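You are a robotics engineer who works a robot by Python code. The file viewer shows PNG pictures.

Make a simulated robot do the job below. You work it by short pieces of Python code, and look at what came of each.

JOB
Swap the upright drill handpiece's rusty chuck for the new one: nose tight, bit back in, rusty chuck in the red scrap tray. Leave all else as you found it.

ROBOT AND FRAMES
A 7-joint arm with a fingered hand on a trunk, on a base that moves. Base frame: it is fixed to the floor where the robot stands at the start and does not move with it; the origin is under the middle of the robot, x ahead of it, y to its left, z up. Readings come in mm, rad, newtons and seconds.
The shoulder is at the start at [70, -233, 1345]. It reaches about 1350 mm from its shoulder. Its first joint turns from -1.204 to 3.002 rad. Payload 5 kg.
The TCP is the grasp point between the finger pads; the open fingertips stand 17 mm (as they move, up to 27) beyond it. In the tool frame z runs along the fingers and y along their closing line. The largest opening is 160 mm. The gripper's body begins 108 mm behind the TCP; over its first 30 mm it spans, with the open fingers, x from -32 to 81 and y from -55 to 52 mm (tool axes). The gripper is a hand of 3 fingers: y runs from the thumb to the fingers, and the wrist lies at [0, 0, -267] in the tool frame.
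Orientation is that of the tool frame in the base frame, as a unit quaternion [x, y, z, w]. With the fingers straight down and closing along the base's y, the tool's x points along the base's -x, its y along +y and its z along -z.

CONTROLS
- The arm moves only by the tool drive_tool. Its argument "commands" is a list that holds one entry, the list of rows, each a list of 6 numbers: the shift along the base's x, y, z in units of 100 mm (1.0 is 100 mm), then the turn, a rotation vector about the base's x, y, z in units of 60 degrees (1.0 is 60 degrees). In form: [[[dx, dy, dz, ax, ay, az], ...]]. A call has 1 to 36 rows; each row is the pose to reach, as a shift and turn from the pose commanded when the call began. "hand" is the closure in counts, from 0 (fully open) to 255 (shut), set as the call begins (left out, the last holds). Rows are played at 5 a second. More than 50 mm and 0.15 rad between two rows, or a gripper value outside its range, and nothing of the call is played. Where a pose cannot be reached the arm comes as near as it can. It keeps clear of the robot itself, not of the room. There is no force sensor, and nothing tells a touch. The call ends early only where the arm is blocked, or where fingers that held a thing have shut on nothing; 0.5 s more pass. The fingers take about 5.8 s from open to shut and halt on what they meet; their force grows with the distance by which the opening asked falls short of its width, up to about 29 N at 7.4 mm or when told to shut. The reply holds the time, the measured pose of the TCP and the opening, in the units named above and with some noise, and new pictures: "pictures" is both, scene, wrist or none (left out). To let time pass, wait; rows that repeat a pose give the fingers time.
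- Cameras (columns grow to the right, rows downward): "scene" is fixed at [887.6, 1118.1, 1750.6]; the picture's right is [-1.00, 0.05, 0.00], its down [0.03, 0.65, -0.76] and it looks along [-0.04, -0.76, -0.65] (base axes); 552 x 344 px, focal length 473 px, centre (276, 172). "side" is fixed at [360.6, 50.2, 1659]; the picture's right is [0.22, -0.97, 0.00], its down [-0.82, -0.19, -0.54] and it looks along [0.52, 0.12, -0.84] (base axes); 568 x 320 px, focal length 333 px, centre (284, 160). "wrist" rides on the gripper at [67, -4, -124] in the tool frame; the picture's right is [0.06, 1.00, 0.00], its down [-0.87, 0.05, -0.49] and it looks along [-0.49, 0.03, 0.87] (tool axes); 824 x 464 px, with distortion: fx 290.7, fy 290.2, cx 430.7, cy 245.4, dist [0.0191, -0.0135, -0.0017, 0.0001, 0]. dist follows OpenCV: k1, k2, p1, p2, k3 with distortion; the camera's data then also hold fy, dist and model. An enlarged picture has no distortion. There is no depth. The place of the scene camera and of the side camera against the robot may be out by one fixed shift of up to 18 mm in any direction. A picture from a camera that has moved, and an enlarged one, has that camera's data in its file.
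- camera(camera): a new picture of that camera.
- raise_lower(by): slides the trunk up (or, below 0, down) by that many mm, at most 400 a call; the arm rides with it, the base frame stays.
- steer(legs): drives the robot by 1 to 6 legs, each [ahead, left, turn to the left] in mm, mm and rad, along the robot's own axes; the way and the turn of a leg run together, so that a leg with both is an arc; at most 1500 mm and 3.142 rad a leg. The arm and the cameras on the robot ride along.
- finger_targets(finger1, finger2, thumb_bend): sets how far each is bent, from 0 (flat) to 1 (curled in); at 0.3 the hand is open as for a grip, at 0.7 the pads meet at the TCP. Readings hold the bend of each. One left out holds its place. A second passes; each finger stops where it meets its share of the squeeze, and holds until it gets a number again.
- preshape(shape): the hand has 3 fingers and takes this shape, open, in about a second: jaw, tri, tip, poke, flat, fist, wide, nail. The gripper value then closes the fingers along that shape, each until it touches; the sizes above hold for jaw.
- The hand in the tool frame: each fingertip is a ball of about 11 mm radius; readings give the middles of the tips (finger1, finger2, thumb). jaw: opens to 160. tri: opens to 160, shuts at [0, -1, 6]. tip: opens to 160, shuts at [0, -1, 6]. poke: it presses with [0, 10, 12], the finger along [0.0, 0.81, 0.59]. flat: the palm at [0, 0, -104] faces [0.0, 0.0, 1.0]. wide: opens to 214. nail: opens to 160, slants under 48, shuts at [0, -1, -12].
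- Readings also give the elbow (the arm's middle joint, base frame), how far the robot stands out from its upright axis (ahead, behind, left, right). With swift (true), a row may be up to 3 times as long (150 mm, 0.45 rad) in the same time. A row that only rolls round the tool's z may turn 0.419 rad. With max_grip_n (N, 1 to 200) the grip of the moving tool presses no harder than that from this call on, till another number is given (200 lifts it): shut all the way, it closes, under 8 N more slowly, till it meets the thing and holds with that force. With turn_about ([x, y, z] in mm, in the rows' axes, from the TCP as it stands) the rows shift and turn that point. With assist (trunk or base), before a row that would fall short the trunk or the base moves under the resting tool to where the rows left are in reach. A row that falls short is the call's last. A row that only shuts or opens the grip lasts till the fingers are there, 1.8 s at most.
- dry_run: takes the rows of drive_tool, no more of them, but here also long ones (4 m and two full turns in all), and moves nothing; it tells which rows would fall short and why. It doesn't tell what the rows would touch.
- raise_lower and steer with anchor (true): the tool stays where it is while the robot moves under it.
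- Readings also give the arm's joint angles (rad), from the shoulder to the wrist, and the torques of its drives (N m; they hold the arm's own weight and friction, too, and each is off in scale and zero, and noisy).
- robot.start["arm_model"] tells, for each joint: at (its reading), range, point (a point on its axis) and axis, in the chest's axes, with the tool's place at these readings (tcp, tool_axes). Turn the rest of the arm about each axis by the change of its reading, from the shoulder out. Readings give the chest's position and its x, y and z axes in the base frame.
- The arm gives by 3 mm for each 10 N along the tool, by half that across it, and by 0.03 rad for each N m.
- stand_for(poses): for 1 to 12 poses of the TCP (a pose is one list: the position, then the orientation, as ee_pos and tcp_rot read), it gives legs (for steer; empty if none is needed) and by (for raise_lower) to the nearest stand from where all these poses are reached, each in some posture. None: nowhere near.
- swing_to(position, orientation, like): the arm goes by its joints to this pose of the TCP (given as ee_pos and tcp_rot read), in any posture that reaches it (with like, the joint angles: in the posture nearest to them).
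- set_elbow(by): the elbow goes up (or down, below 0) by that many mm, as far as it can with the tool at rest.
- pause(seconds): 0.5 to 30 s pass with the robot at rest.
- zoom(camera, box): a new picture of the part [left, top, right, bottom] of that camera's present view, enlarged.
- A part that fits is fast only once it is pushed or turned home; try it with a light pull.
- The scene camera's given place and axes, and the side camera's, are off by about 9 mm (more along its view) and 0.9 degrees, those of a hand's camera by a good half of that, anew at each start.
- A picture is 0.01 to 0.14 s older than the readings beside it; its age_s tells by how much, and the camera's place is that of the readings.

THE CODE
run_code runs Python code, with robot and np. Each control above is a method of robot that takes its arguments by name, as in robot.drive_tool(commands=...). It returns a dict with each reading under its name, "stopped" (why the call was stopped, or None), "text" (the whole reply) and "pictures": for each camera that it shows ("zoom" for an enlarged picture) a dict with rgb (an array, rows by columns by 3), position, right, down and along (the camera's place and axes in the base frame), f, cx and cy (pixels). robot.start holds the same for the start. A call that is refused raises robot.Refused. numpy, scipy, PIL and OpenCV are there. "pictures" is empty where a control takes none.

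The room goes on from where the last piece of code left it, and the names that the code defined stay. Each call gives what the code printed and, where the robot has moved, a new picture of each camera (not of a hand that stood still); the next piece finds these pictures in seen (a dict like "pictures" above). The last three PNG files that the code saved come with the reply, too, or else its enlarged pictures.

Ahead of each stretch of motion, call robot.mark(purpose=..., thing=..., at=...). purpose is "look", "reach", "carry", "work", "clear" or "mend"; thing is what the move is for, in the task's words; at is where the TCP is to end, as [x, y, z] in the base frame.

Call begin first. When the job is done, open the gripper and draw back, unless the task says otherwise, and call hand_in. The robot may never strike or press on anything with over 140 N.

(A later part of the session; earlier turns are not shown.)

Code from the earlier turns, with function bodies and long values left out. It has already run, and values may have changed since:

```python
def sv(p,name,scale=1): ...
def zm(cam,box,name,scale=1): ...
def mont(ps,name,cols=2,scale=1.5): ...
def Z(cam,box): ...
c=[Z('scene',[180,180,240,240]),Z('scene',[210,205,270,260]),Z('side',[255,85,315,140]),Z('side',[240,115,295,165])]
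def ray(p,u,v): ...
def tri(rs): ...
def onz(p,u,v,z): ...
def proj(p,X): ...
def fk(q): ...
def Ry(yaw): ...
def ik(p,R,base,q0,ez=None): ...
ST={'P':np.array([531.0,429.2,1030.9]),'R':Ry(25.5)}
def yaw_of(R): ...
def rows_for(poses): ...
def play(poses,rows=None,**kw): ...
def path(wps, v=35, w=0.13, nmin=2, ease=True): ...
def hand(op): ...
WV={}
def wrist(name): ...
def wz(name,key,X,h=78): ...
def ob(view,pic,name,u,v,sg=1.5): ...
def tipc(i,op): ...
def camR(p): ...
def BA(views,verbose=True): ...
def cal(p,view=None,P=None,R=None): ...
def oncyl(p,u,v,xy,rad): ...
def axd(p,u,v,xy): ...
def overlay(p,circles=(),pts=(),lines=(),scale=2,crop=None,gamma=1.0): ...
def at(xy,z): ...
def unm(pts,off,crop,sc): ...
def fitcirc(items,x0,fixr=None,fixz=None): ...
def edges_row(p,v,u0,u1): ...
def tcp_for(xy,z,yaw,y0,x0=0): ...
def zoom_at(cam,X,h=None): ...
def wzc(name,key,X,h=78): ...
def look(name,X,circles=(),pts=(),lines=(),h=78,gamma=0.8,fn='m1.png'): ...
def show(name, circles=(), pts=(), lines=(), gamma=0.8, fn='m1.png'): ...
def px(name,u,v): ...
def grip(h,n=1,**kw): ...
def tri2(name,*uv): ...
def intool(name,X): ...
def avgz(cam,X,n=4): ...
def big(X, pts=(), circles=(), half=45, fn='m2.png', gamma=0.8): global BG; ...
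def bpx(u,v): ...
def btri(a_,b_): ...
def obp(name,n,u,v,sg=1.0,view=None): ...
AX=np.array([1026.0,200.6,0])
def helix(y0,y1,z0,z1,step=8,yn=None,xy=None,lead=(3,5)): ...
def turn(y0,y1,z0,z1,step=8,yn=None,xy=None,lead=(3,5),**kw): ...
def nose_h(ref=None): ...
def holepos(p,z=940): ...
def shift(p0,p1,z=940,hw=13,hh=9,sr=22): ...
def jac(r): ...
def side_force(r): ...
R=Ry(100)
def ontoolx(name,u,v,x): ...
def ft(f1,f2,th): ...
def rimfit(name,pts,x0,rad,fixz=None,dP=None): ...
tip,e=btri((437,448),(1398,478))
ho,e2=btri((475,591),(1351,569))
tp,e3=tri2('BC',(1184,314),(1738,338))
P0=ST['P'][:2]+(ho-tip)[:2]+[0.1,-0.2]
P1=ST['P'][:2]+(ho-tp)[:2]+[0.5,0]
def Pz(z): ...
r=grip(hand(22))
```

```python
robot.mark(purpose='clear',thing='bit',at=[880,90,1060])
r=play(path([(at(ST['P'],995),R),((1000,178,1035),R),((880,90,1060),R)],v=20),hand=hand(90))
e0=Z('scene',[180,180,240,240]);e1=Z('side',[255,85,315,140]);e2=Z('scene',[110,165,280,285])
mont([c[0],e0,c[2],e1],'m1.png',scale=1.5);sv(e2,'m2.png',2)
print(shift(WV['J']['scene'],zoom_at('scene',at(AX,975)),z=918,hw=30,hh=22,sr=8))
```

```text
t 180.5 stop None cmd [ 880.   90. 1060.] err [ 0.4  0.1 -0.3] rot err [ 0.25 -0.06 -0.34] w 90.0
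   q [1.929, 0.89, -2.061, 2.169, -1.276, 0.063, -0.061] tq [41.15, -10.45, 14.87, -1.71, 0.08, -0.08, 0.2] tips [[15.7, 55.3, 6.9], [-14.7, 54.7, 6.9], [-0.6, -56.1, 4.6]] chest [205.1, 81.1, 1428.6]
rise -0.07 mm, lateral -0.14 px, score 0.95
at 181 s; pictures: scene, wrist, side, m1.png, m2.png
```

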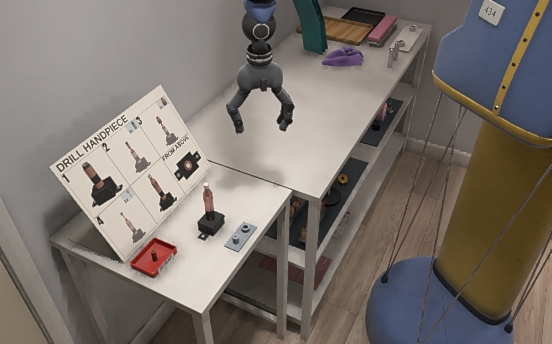

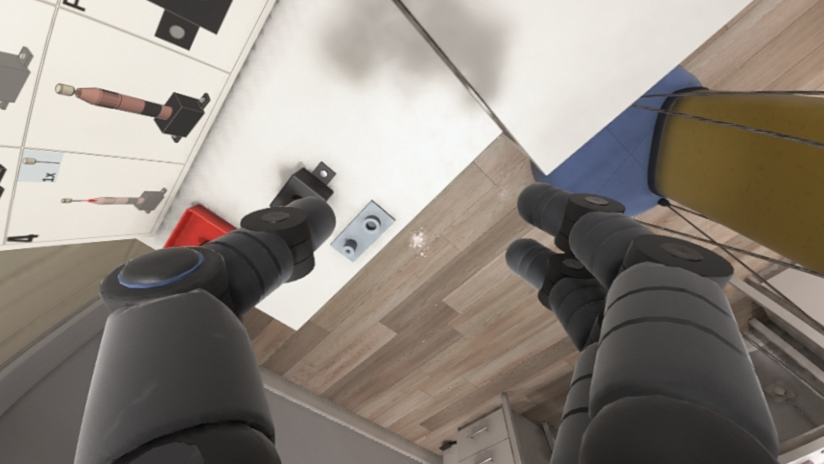

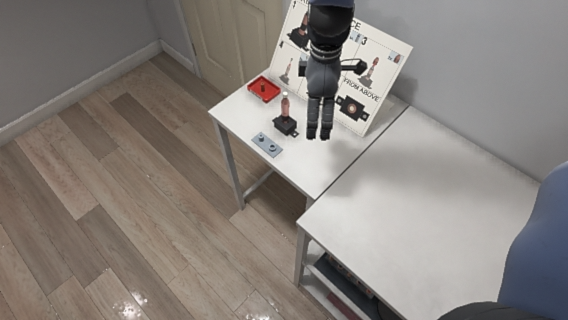

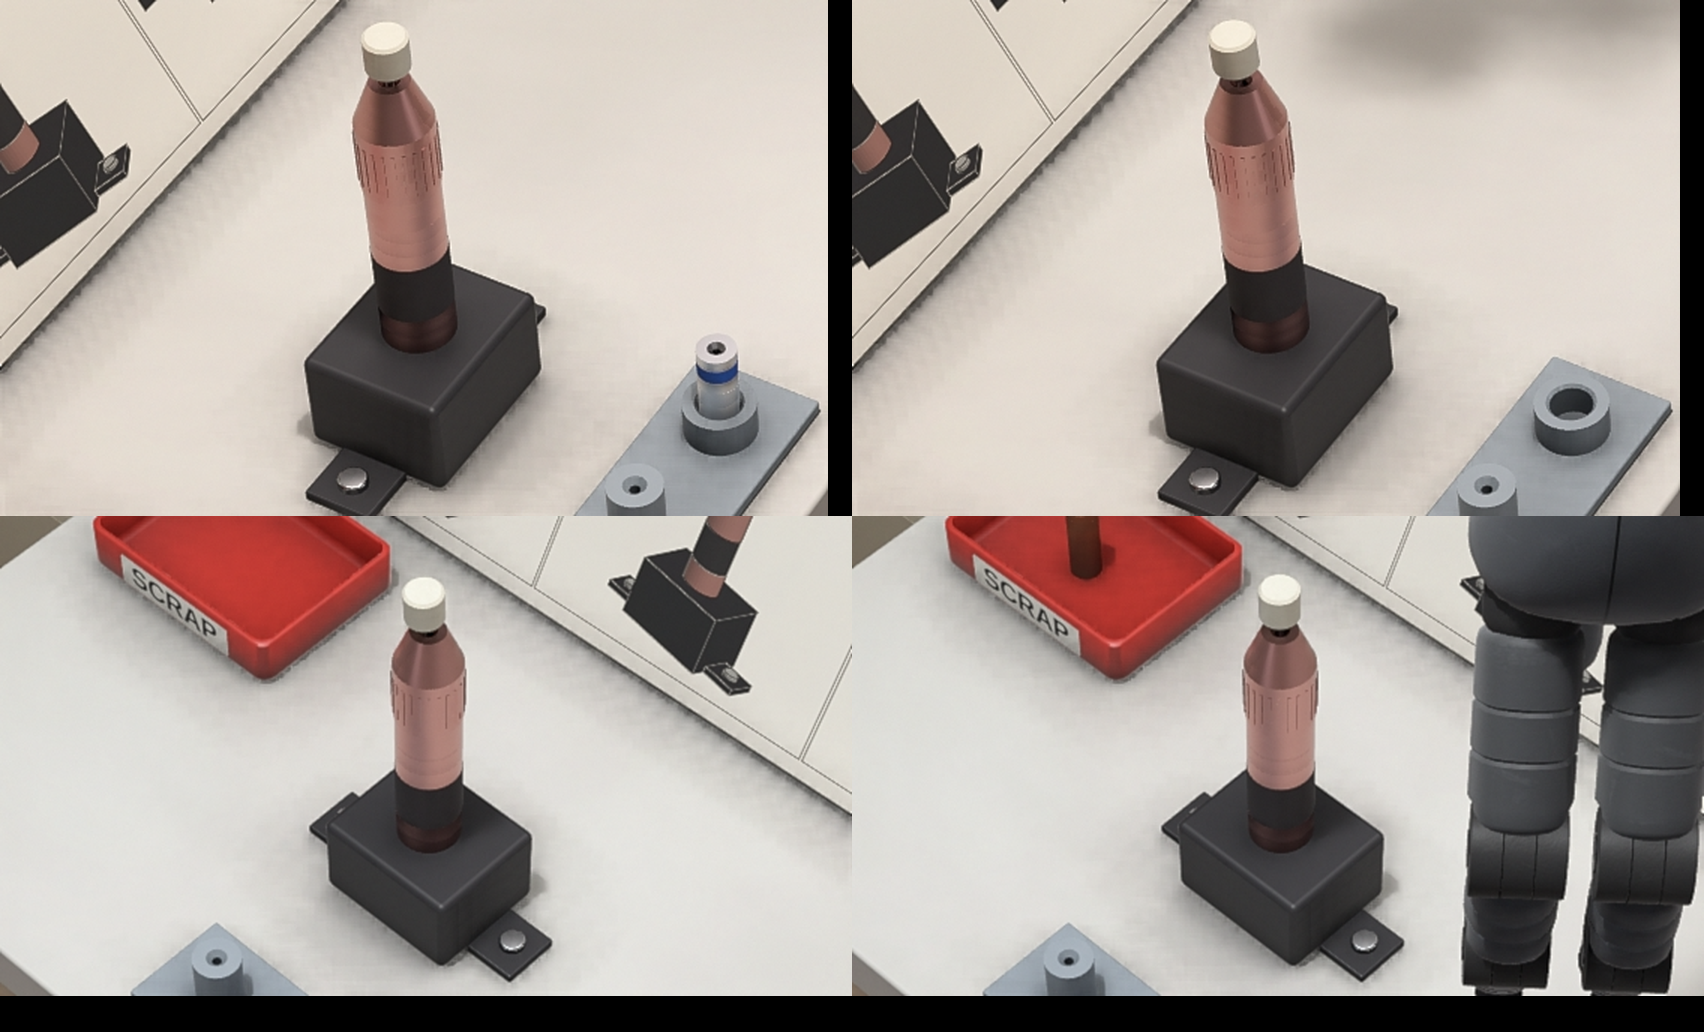

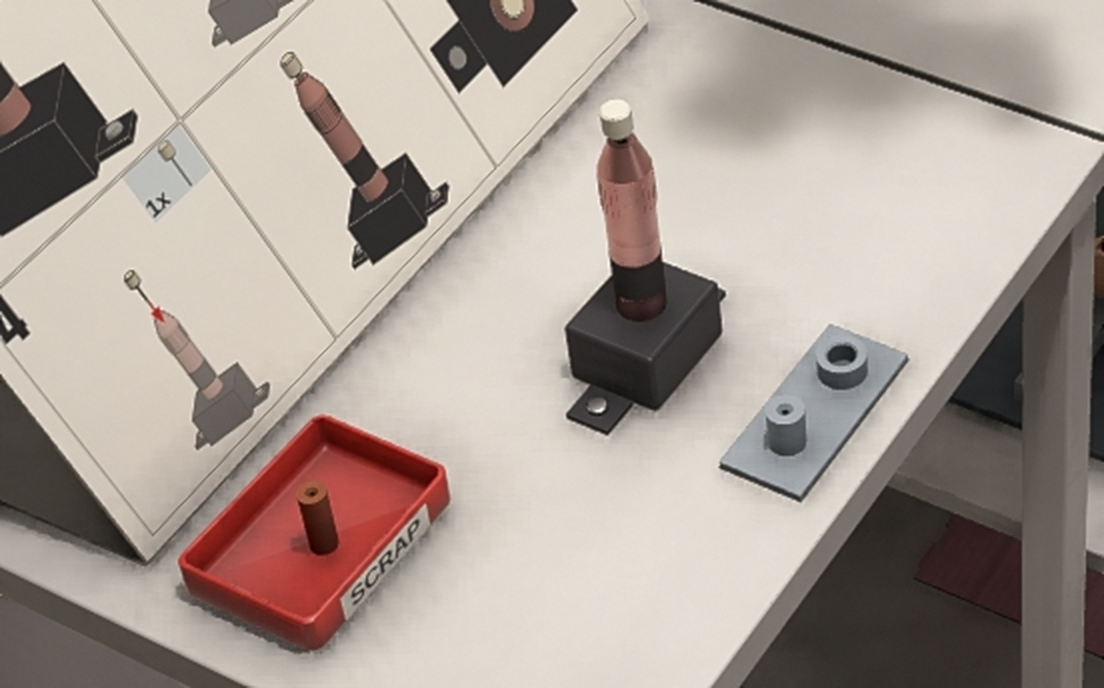

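```python
print('start',tri([ray(cal(c[0],'scene'),385/1.5,38/1.5),ray(cal(c[2],'side'),423/1.5,75/1.5)]))
print('end',tri([ray(cal(e0,'scene'),(1232-852)/1.5,35.5/1.5),ray(cal(e1,'side'),(1279-852)/1.5,72.5/1.5)]))
```

```text
start (array([1025.38,  202.28,  958.15]), [0.15, 0.15])
end (array([1026.83,  201.21,  958.18]), [0.06, 0.06])
at 181 s; pictures: none, as the robot has not moved
```

Request:
hand_in()

```text
Handed in.
```

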